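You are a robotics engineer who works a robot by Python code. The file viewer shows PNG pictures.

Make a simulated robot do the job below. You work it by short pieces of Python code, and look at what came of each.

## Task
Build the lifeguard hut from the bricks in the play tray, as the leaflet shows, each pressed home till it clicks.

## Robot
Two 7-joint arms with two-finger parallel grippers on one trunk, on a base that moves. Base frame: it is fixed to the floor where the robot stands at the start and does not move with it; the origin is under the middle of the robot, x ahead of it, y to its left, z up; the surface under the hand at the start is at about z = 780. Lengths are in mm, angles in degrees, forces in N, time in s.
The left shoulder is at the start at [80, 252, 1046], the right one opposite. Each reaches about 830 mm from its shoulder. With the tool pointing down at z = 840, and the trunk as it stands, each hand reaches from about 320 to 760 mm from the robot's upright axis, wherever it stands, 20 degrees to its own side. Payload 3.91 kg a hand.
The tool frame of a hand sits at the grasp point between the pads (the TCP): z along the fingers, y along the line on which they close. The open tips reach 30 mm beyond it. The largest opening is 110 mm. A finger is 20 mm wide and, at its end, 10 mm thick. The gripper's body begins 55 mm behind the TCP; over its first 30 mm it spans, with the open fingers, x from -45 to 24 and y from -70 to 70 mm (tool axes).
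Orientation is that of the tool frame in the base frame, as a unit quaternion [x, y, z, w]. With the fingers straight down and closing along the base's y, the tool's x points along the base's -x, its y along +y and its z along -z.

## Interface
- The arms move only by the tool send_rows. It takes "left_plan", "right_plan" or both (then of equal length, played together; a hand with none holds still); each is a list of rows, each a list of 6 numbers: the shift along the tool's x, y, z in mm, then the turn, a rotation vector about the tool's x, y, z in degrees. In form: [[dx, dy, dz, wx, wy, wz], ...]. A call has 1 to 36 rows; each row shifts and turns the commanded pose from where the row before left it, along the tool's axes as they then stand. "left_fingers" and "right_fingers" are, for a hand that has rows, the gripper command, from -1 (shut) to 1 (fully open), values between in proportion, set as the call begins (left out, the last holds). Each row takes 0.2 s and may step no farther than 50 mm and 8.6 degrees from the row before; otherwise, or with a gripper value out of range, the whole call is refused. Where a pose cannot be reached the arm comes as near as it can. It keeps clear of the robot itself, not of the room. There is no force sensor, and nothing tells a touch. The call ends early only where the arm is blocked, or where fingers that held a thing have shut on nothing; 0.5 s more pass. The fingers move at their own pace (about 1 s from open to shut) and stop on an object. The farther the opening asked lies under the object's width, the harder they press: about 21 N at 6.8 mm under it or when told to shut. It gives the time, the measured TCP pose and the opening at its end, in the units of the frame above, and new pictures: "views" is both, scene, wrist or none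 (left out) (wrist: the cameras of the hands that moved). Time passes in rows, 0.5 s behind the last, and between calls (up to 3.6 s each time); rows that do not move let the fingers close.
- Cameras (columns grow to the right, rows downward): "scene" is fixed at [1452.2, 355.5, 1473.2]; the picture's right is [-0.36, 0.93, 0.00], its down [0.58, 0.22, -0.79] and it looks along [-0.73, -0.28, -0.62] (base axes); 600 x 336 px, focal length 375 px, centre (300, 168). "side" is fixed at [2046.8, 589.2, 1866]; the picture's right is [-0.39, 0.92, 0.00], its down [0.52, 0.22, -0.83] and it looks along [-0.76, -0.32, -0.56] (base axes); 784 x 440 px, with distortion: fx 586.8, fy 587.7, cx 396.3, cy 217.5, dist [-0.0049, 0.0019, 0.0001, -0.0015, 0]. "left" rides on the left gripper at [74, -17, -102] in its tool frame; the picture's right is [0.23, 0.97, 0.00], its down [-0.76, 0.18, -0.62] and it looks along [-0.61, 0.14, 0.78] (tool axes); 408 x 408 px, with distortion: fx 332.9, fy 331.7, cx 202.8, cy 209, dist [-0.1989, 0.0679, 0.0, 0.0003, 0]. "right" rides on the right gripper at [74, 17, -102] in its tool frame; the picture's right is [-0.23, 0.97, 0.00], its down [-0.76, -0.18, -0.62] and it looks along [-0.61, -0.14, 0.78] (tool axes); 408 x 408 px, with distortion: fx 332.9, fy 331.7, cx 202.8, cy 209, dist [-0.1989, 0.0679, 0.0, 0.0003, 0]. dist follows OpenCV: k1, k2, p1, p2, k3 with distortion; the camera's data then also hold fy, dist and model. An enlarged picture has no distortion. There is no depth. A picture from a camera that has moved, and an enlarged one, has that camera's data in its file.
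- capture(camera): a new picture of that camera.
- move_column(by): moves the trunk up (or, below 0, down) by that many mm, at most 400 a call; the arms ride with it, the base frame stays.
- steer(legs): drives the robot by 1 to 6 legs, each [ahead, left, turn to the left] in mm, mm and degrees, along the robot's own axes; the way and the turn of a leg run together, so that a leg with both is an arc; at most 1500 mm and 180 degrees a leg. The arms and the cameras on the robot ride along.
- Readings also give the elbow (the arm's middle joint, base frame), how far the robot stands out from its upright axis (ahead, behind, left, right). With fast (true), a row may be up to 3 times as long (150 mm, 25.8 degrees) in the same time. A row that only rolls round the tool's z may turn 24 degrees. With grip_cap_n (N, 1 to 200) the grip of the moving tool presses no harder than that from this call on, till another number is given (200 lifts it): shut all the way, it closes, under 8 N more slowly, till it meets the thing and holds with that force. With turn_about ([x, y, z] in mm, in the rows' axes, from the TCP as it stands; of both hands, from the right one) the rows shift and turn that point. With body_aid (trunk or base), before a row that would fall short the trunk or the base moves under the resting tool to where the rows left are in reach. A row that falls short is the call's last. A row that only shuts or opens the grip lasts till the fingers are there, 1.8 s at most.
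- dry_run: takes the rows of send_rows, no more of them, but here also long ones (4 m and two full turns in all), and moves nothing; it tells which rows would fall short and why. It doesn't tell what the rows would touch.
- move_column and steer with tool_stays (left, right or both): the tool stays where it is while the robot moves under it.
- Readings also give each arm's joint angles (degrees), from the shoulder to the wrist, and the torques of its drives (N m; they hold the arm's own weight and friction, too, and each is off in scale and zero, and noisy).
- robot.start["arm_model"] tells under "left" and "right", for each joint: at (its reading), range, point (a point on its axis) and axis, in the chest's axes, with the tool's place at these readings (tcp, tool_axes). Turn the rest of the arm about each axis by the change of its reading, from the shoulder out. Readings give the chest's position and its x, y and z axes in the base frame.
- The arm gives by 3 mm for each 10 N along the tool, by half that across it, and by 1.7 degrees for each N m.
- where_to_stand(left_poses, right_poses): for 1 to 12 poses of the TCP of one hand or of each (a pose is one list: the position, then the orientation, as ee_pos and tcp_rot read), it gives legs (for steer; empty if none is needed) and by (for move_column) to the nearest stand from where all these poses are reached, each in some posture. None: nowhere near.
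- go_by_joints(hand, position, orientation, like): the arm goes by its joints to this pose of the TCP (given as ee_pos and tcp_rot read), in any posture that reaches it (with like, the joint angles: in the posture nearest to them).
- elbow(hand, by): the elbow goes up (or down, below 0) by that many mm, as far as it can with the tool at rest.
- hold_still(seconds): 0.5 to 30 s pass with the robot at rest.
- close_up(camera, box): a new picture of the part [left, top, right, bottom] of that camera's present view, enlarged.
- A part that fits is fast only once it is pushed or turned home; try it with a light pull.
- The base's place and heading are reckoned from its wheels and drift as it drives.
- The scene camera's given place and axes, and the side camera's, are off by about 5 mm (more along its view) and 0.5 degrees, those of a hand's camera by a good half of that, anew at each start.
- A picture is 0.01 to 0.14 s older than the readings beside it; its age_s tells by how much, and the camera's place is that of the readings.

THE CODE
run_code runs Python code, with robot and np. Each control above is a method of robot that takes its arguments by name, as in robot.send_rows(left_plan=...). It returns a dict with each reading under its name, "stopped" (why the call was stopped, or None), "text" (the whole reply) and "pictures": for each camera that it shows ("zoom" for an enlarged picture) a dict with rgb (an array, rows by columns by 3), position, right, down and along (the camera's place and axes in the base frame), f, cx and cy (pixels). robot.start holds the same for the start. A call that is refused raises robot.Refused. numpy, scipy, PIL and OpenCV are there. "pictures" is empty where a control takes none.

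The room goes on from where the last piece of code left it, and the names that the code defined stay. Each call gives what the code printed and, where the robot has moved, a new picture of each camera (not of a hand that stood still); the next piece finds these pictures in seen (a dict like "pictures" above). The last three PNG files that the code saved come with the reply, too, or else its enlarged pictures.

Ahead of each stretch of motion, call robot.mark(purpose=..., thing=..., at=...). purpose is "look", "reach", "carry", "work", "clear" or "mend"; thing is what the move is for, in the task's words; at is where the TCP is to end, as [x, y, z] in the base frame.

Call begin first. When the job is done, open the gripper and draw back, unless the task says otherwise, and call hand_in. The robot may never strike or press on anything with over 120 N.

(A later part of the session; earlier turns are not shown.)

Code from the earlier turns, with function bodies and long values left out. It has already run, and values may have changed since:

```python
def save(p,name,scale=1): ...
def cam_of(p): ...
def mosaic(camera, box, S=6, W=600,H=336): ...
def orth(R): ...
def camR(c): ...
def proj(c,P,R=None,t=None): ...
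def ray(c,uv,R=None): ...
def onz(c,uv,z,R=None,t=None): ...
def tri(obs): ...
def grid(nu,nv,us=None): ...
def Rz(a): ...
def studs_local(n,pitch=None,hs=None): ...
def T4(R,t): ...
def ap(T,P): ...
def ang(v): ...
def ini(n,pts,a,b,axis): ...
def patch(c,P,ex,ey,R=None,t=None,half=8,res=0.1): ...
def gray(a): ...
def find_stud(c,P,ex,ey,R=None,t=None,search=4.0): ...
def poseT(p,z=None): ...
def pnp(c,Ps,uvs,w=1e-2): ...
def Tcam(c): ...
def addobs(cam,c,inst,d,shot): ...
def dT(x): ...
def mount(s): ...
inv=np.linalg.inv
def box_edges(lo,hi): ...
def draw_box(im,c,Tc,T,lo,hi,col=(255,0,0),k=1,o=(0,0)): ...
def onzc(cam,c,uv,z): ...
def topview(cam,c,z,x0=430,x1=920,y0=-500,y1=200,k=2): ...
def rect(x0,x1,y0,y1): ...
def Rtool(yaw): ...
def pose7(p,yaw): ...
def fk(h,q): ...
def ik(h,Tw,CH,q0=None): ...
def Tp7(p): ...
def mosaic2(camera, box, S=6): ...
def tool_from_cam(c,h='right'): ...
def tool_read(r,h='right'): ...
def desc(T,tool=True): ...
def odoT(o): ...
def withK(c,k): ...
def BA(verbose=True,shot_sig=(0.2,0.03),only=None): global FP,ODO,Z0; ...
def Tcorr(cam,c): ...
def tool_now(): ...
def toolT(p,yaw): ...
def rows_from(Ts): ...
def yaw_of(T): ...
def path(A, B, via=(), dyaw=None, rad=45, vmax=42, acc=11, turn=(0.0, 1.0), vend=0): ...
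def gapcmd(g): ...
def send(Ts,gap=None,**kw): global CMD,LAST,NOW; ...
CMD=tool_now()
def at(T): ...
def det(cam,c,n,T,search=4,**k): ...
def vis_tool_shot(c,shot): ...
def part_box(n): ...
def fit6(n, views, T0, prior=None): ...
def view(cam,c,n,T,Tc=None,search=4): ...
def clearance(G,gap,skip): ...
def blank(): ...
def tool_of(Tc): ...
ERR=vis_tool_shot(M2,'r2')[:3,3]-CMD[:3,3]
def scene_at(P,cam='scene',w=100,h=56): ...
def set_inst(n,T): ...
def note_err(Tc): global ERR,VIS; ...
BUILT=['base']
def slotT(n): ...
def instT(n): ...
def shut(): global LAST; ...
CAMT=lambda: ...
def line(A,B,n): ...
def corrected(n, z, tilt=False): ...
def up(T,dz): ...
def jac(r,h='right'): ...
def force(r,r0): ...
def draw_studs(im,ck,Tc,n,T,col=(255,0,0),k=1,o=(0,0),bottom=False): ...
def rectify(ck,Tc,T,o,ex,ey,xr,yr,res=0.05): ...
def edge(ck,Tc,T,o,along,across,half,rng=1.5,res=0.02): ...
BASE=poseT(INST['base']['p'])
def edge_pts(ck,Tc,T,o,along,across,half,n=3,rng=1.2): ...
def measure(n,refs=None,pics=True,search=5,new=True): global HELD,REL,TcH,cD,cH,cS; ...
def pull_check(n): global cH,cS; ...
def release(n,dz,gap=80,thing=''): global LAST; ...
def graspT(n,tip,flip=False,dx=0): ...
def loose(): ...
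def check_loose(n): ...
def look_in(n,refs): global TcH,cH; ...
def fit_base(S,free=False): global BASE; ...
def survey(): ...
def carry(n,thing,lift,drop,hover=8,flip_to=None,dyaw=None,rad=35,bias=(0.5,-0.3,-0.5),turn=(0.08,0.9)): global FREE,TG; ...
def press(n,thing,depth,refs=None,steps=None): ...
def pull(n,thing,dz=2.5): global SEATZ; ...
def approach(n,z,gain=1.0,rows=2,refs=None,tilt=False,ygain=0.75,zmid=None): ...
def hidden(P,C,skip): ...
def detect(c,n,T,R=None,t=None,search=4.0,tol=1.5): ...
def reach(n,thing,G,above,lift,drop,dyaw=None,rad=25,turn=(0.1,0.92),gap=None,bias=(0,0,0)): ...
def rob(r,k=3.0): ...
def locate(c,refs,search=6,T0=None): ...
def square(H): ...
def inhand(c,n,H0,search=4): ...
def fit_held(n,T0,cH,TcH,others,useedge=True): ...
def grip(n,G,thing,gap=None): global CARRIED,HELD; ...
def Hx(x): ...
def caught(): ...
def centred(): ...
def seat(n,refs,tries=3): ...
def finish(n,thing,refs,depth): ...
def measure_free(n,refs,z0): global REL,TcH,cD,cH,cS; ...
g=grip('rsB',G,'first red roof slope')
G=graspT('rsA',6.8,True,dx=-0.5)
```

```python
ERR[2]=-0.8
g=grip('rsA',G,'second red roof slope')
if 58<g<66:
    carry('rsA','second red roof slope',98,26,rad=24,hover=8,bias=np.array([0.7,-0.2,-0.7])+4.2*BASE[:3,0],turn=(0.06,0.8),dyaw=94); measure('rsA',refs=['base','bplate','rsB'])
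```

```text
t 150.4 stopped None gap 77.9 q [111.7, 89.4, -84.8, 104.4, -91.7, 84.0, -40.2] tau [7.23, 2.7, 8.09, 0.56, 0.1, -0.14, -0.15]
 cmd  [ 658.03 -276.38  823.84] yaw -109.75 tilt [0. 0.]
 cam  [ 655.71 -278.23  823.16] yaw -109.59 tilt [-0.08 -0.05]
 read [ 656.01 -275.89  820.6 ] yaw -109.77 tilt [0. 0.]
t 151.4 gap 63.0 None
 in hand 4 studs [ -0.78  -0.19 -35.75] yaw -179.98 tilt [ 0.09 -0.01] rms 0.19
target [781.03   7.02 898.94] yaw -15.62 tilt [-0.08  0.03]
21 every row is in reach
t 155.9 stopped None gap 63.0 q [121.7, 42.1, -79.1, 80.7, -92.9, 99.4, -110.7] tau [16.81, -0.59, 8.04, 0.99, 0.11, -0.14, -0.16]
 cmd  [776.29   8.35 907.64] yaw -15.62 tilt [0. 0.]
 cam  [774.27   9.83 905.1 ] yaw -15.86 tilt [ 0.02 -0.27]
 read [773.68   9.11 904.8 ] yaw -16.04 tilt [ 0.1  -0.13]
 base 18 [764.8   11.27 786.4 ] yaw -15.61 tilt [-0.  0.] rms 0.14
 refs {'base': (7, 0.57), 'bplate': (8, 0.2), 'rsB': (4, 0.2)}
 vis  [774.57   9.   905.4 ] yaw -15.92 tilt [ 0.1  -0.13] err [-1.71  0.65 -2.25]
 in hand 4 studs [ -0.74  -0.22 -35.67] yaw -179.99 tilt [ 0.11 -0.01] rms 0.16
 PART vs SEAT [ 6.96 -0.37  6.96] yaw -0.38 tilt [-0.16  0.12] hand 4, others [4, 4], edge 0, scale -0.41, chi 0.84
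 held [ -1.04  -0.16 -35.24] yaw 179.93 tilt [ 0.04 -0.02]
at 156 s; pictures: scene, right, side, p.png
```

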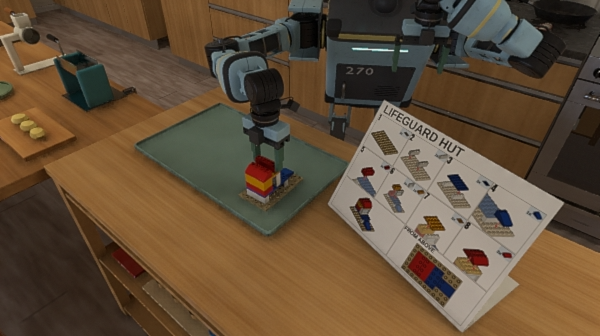

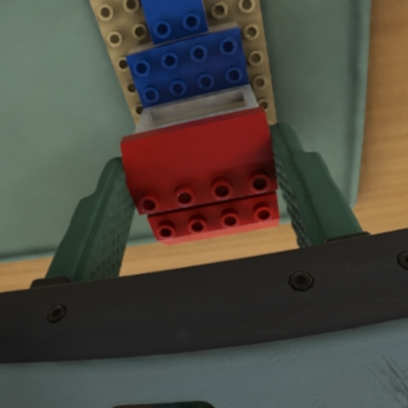

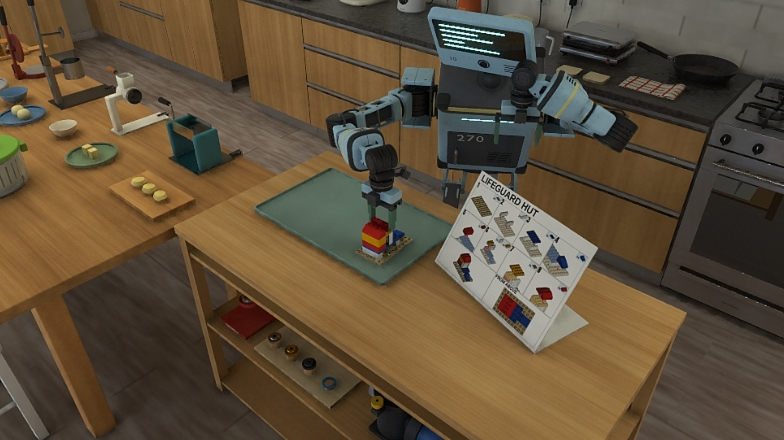

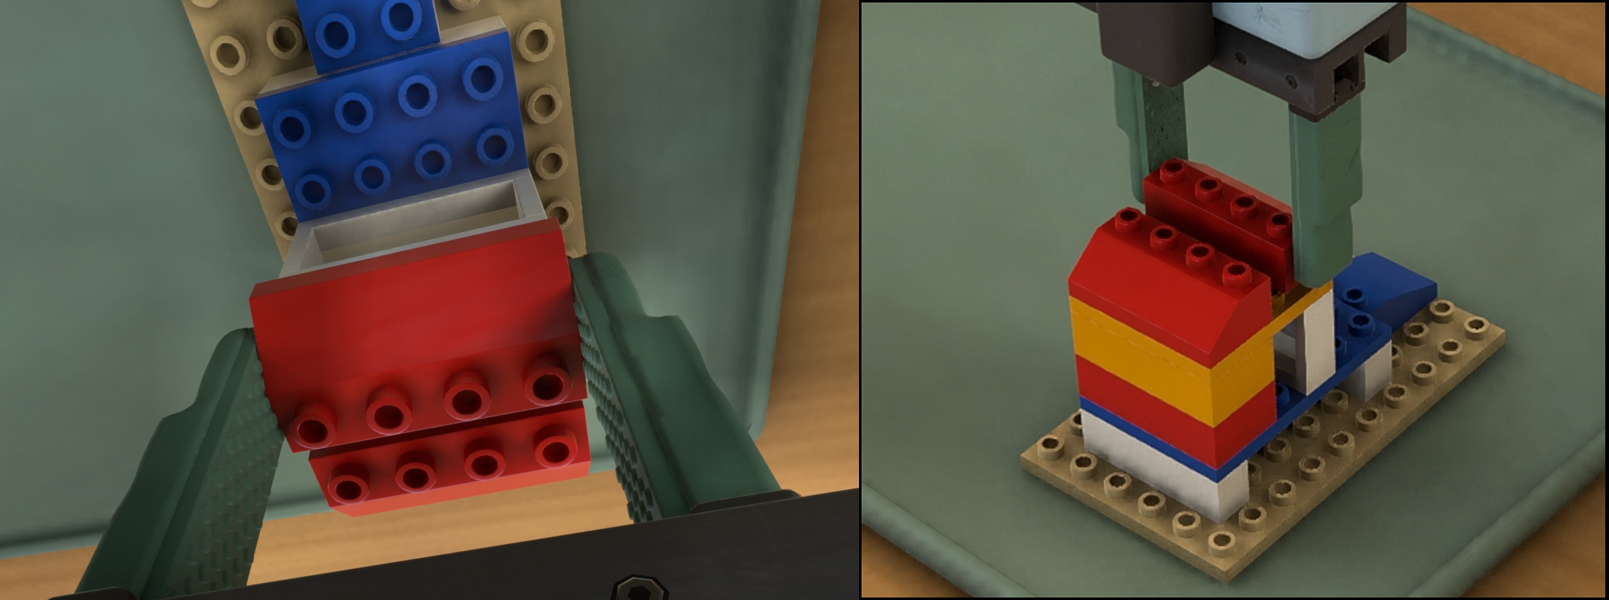

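```python
approach('rsA',6.0,0.92,rows=3,refs=['base','bplate','rsB'],ygain=0.8)
```

```text
t 156.7 stopped None gap 63.0 q [121.7, 41.7, -79.2, 78.8, -93.1, 99.3, -112.7] tau [17.51, -0.43, 8.04, 1.07, 0.13, -0.09, -0.18]
 cmd  [782.36   6.3  906.69] yaw -15.31 tilt [0. 0.]
 cam  [781.94   5.7  904.61] yaw -15.48 tilt [-0.06 -0.24]
 read [781.26   5.27 905.7 ] yaw -15.36 tilt [ 0.08 -0.24]
force [-0.4 -0.4  1.1]
 base 17 [764.81  11.27 786.4 ] yaw -15.61 tilt [-0.  0.] rms 0.13
 refs {'base': (5, 0.5), 'bplate': (8, 0.2), 'rsB': (4, 0.17)}
 vis  [781.33   5.86 904.83] yaw -15.52 tilt [ 0.09 -0.12] err [-1.03 -0.43 -1.85]
 in hand 4 studs [ -0.73  -0.22 -35.68] yaw -179.99 tilt [ 0.11 -0.01] rms 0.12
 PART vs SEAT [-0.41  0.86  6.35] yaw 0.04 tilt [-0.16  0.11] hand 4, others [3, 4], edge 0, scale -0.39, chi 1.47
 held [ -1.02  -0.17 -35.28] yaw 179.94 tilt [ 0.04 -0.02]
at 157 s; pictures: scene, right, side, p.png
```

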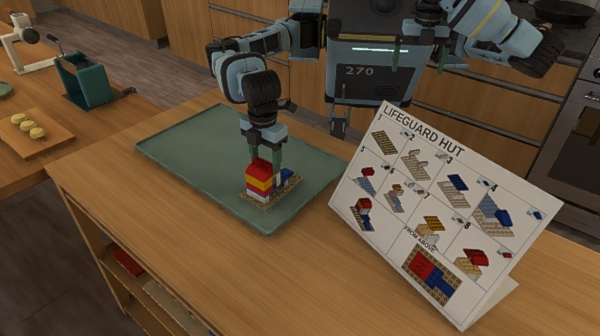

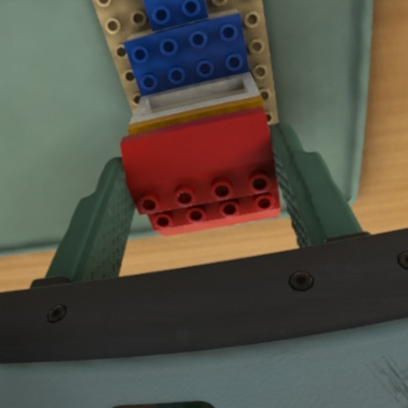

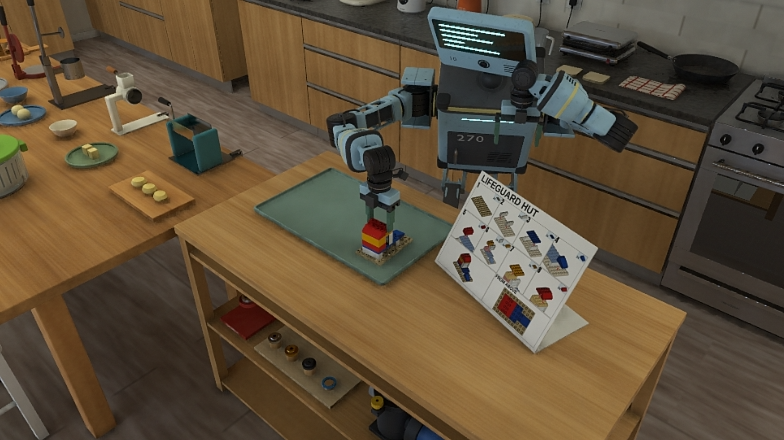

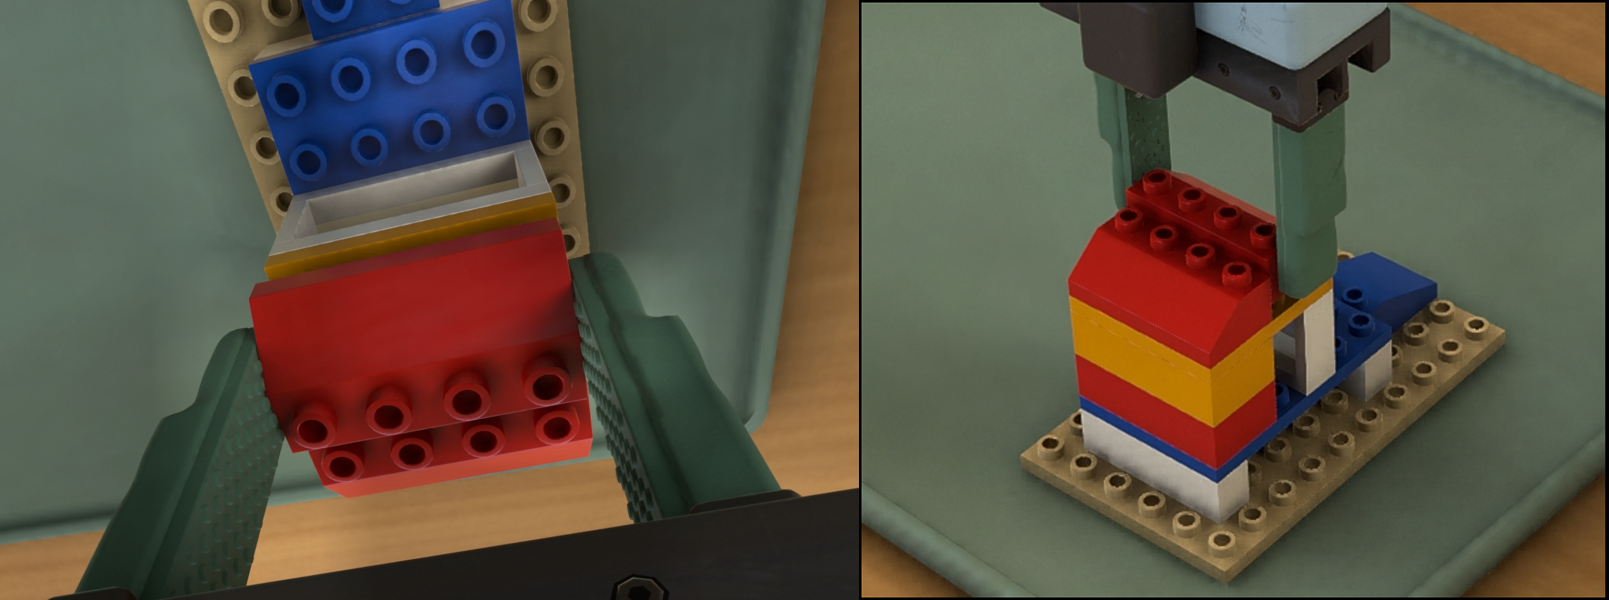

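```python
finish('rsA','second red roof slope',['base','bplate','rsB'],16.8)
```

```text
t 157.7 stopped None gap 63.0 q [121.5, 41.6, -79.3, 78.9, -93.3, 99.1, -112.5] tau [16.92, 0.26, 7.98, 1.3, 0.17, -0.08, -0.17]
 cmd  [782.23   7.09 903.73] yaw -15.34 tilt [0. 0.]
 cam  [780.61   7.76 901.9 ] yaw -15.43 tilt [ 0.05 -0.37]
 read [780.46   6.57 902.4 ] yaw -15.36 tilt [ 0.08 -0.24]
force [-1.5 -1.5  0.7]
 base 17 [764.93  11.17 786.4 ] yaw -15.53 tilt [0. 0.] rms 0.13
 refs {'base': (6, 0.51), 'bplate': (8, 0.18), 'rsB': (4, 0.17)}
 vis  [781.23   6.9  902.45] yaw -15.41 tilt [ 0.09 -0.16] err [-1.   -0.19 -1.28]
 in hand 4 studs [ -0.73  -0.22 -35.68] yaw -179.98 tilt [ 0.11 -0.02] rms 0.13
 PART vs SEAT [ 0.14 -0.19  4.04] yaw 0.08 tilt [-0.18  0.16] hand 4, others [3, 4], edge 0, scale -0.44, chi 0.66
 held [ -1.07  -0.15 -35.21] yaw 179.96 tilt [ 0.05 -0.03]
t 159.3 stopped None gap 62.8 q [120.9, 41.4, -79.3, 78.4, -93.7, 98.6, -112.8] tau [6.42, -2.04, 1.64, 0.44, 0.07, -0.88, -0.21]
 cmd  [782.23   7.09 886.93] yaw -15.34 tilt [0. 0.]
 cam  [782.1    7.23 897.83] yaw -15.49 tilt [ 0.02 -0.38]
 read [781.07   7.97 898.2 ] yaw -15.58 tilt [ 0.05 -0.47]
force [  3.1   3.1 -20.9]
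 base 17 [764.87  11.36 786.4 ] yaw -15.58 tilt [-0.  0.] rms 0.12
 refs {'base': (6, 0.68), 'bplate': (8, 0.18), 'rsB': (4, 0.18)}
 vis  [781.28   6.97 898.41] yaw -15.52 tilt [ 0.12 -0.23] err [-0.95 -0.12 11.48]
 in hand 4 studs [ -0.69  -0.23 -35.6 ] yaw -179.95 tilt [ 0.1  -0.02] rms 0.11
 PART vs SEAT [-0.17 -0.1  -0.05] yaw -0.01 tilt [-0.15  0.22] hand 4, others [3, 4], edge 0, scale -0.37, chi 1.21
 held [ -0.94  -0.18 -35.26] yaw 179.93 tilt [-0.02 -0.03]
t 161.2 stopped None gap 62.7 q [121.2, 41.3, -79.2, 78.2, -93.4, 99.1, -112.9] tau [18.31, -0.42, 8.52, 0.86, 0.24, 0.01, -0.18]
 cmd  [782.23   7.09 901.41] yaw -15.34 tilt [0. 0.]
 cam  [782.05   6.55 900.57] yaw -15.47 tilt [-0.15 -0.07]
 read [782.17   7.66 898.8 ] yaw -15.47 tilt [-0.1   0.13]
force [-0.3 -0.5  2.6]
 part vs seat under pull [-0.2  -0.06 -0.09] yaw -0.02 tilt [-0.09  0.19] 18
 in hand 4 studs [ -0.67  -0.23 -35.58] yaw -179.96 tilt [ 0.1  -0.03] rms 0.09
 base 17 [766.27  11.63 788.5 ] yaw -15.48 tilt [-0.1   0.26] rms 0.12
 base corners lifted by [2.55 1.93 1.65 2.28]
at 161 s; pictures: scene, right, side, p.png
```

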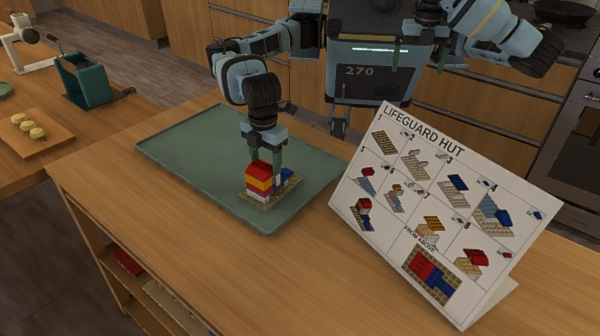

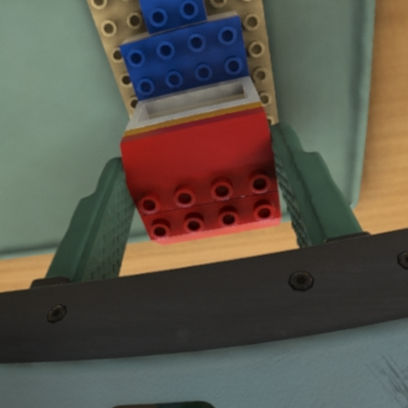

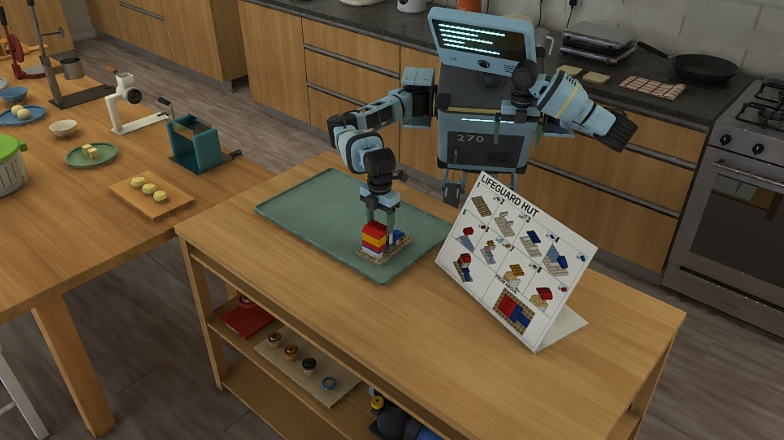

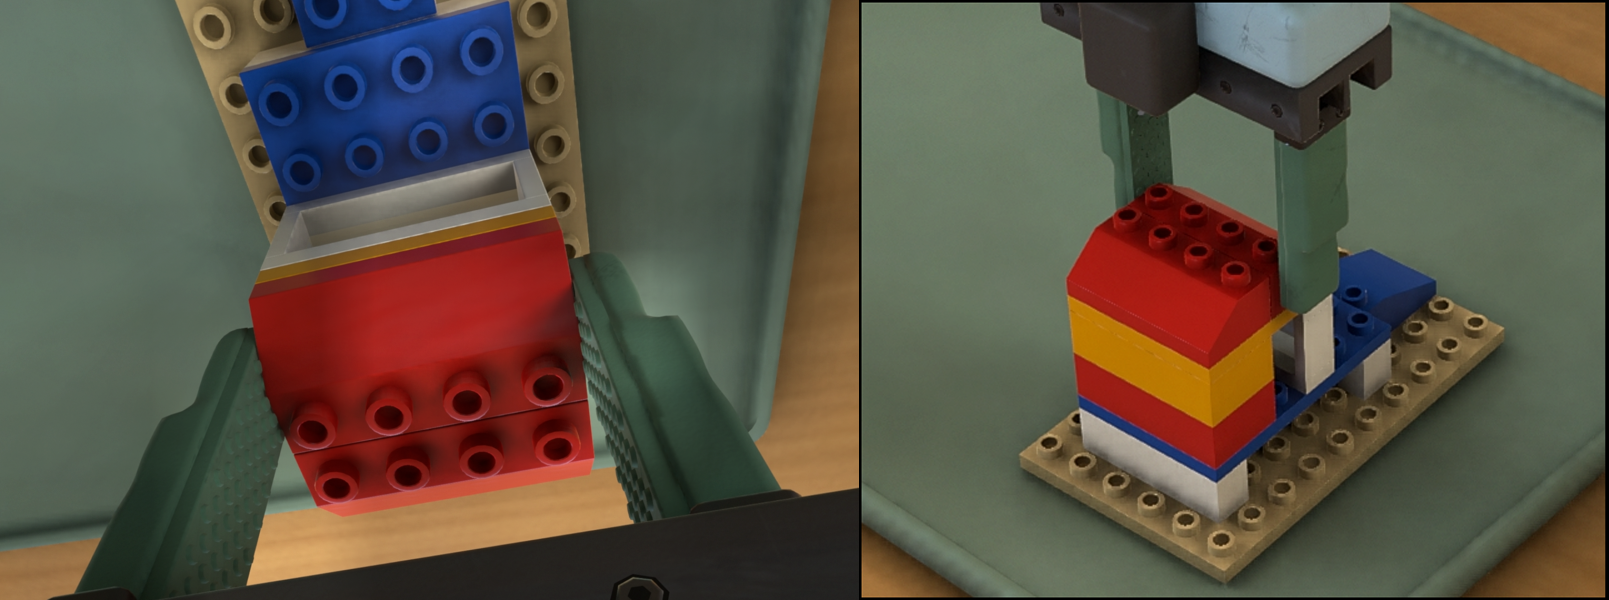

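```python
release('rsA',-2.1,gap=80,thing='the finished hut'); CARRIED=None
E=toolT([660,-10,1020],yaw_of(CMD))
Ts=path(CMD,E,via=[CMD[:3,3]+[0,0,65]],rad=30); dr=robot.dry_run(right_plan=rows_from(Ts))['text']; print(dr); assert dr.startswith('every row')
robot.mark(purpose='clear',thing='the finished hut',at=at(E)); send(Ts,gap=110)
S=survey(); cD=scene_at(BASE[:3,3]+[0,0,40],'side',h=90); cH=mosaic2('right',[90,50,400,285],S=6); TcH=locate(cH,['base','bplate'])
for n in BUILT[1:]:
    vs=[view('right',cH,n,instT(n),TcH,search=2),view('scene',S,n,instT(n),search=2),view('side',cD,n,instT(n),search=2)]
    if any(v[2] for v in vs):
        T,e=fit6(n,vs,instT(n),[1,1,3,.01,.01,.5]); print(n,[len(v[2]) for v in vs],desc(inv(instT(n))@T,False),round(e,2))
save(np.clip(S['rgb']*1.4,0,255),'p.png',2); save(np.clip(cH['rgb']*1.3,0,255),'p2.png',0.7)
```

```text
t 162.2 stopped None gap 62.7 q [121.0, 41.4, -79.2, 78.7, -93.7, 98.7, -112.6] tau [15.78, 0.12, 7.61, 1.61, 0.44, 0.12, -0.19]
 cmd  [782.23   7.09 899.31] yaw -15.34 tilt [0. 0.]
 cam  [781.6    8.28 897.71] yaw -15.34 tilt [ 0.01 -0.44]
 read [780.38   8.67 899.4 ] yaw -15.58 tilt [-0.05 -0.34]
gap 80.0 None
every row is in reach
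t 165.2 stopped None gap 109.8 q [140.6, 52.8, -85.1, 105.0, -74.6, 105.3, -94.7] tau [13.39, -2.88, 7.79, -1.34, 0.23, -0.04, -0.23]
 cmd  [ 660.  -10. 1020.] yaw -15.34 tilt [0. 0.]
 cam  [ 657.62   -8.91 1017.53] yaw -15.49 tilt [-0.08 -0.16]
 read [ 657.58   -8.69 1016.7 ] yaw -15.47 tilt [-0.13 -0.1 ]
 base 18 [765.49  12.1  786.4 ] yaw -15.56 tilt [0. 0.] rms 0.11
  built bplate 1 [0.09 0.05]
  built bslope 1 [-0.04  0.08]
  built rsB 4 [-0.12  0.12]
  built rsA 4 [-0.04 -0.16]
 refs {'base': (22, 0.35), 'bplate': (8, 0.29)}
bplate [8, 1, 1] [-0.03  0.01 -0.06] yaw -0.03 tilt [0. 0.] 0.14
bslope [2, 1, 1] [ 0.04  0.02 -0.01] yaw -0.03 tilt [0. 0.] 0.09
rsB [4, 4, 4] [-0.24 -0.05 -0.15] yaw -0.13 tilt [ 0. -0.] 0.08
rsA [4, 4, 4] [ 0.11  0.02 -0.19] yaw -0.07 tilt [-0.  0.] 0.1
at 165 s; pictures: scene, right, side, p.png, p2.png
```

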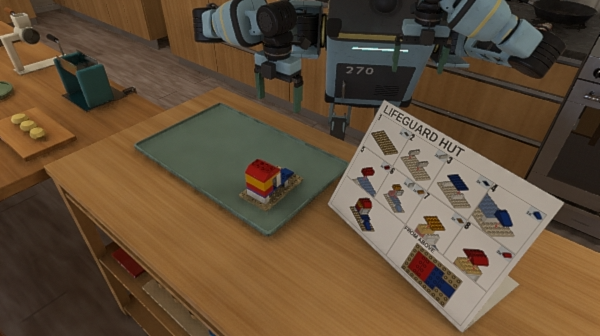

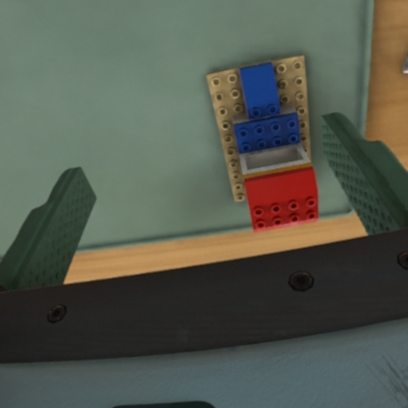

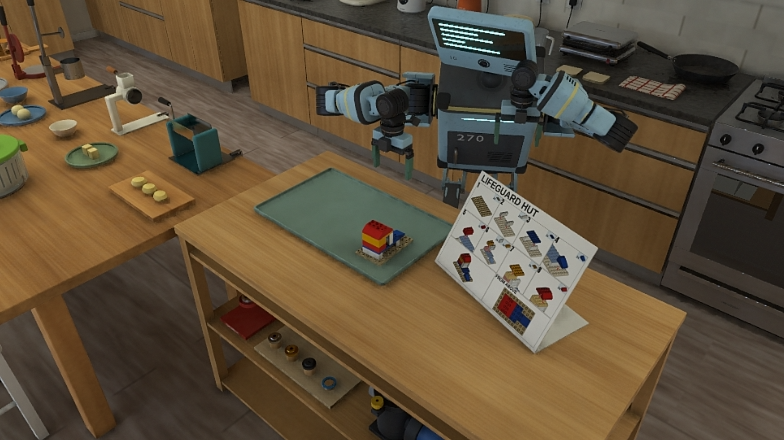

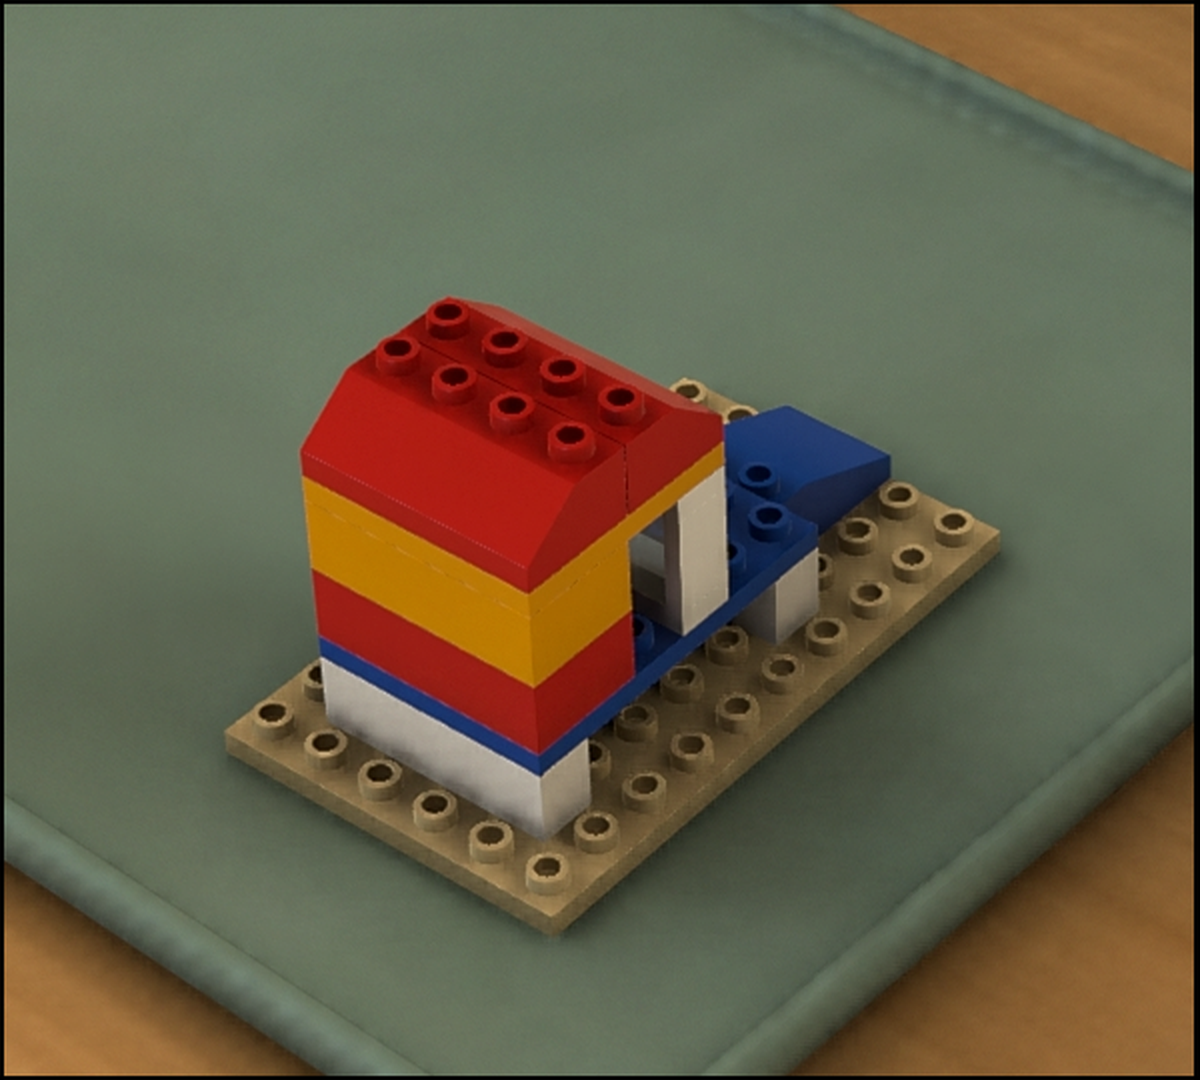

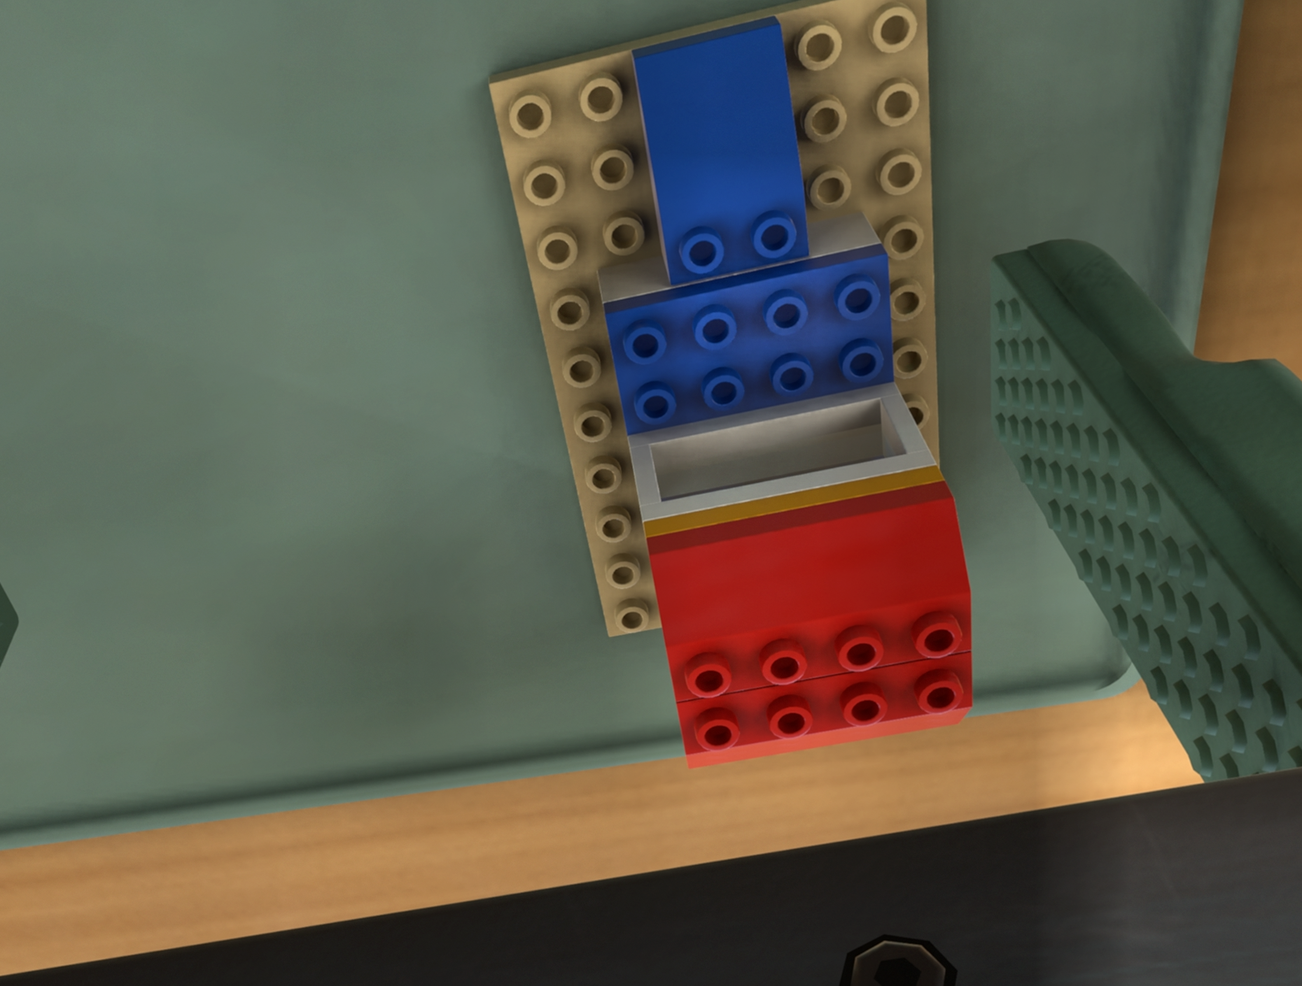

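Request:
hand_in()

```text
Handed in.
```

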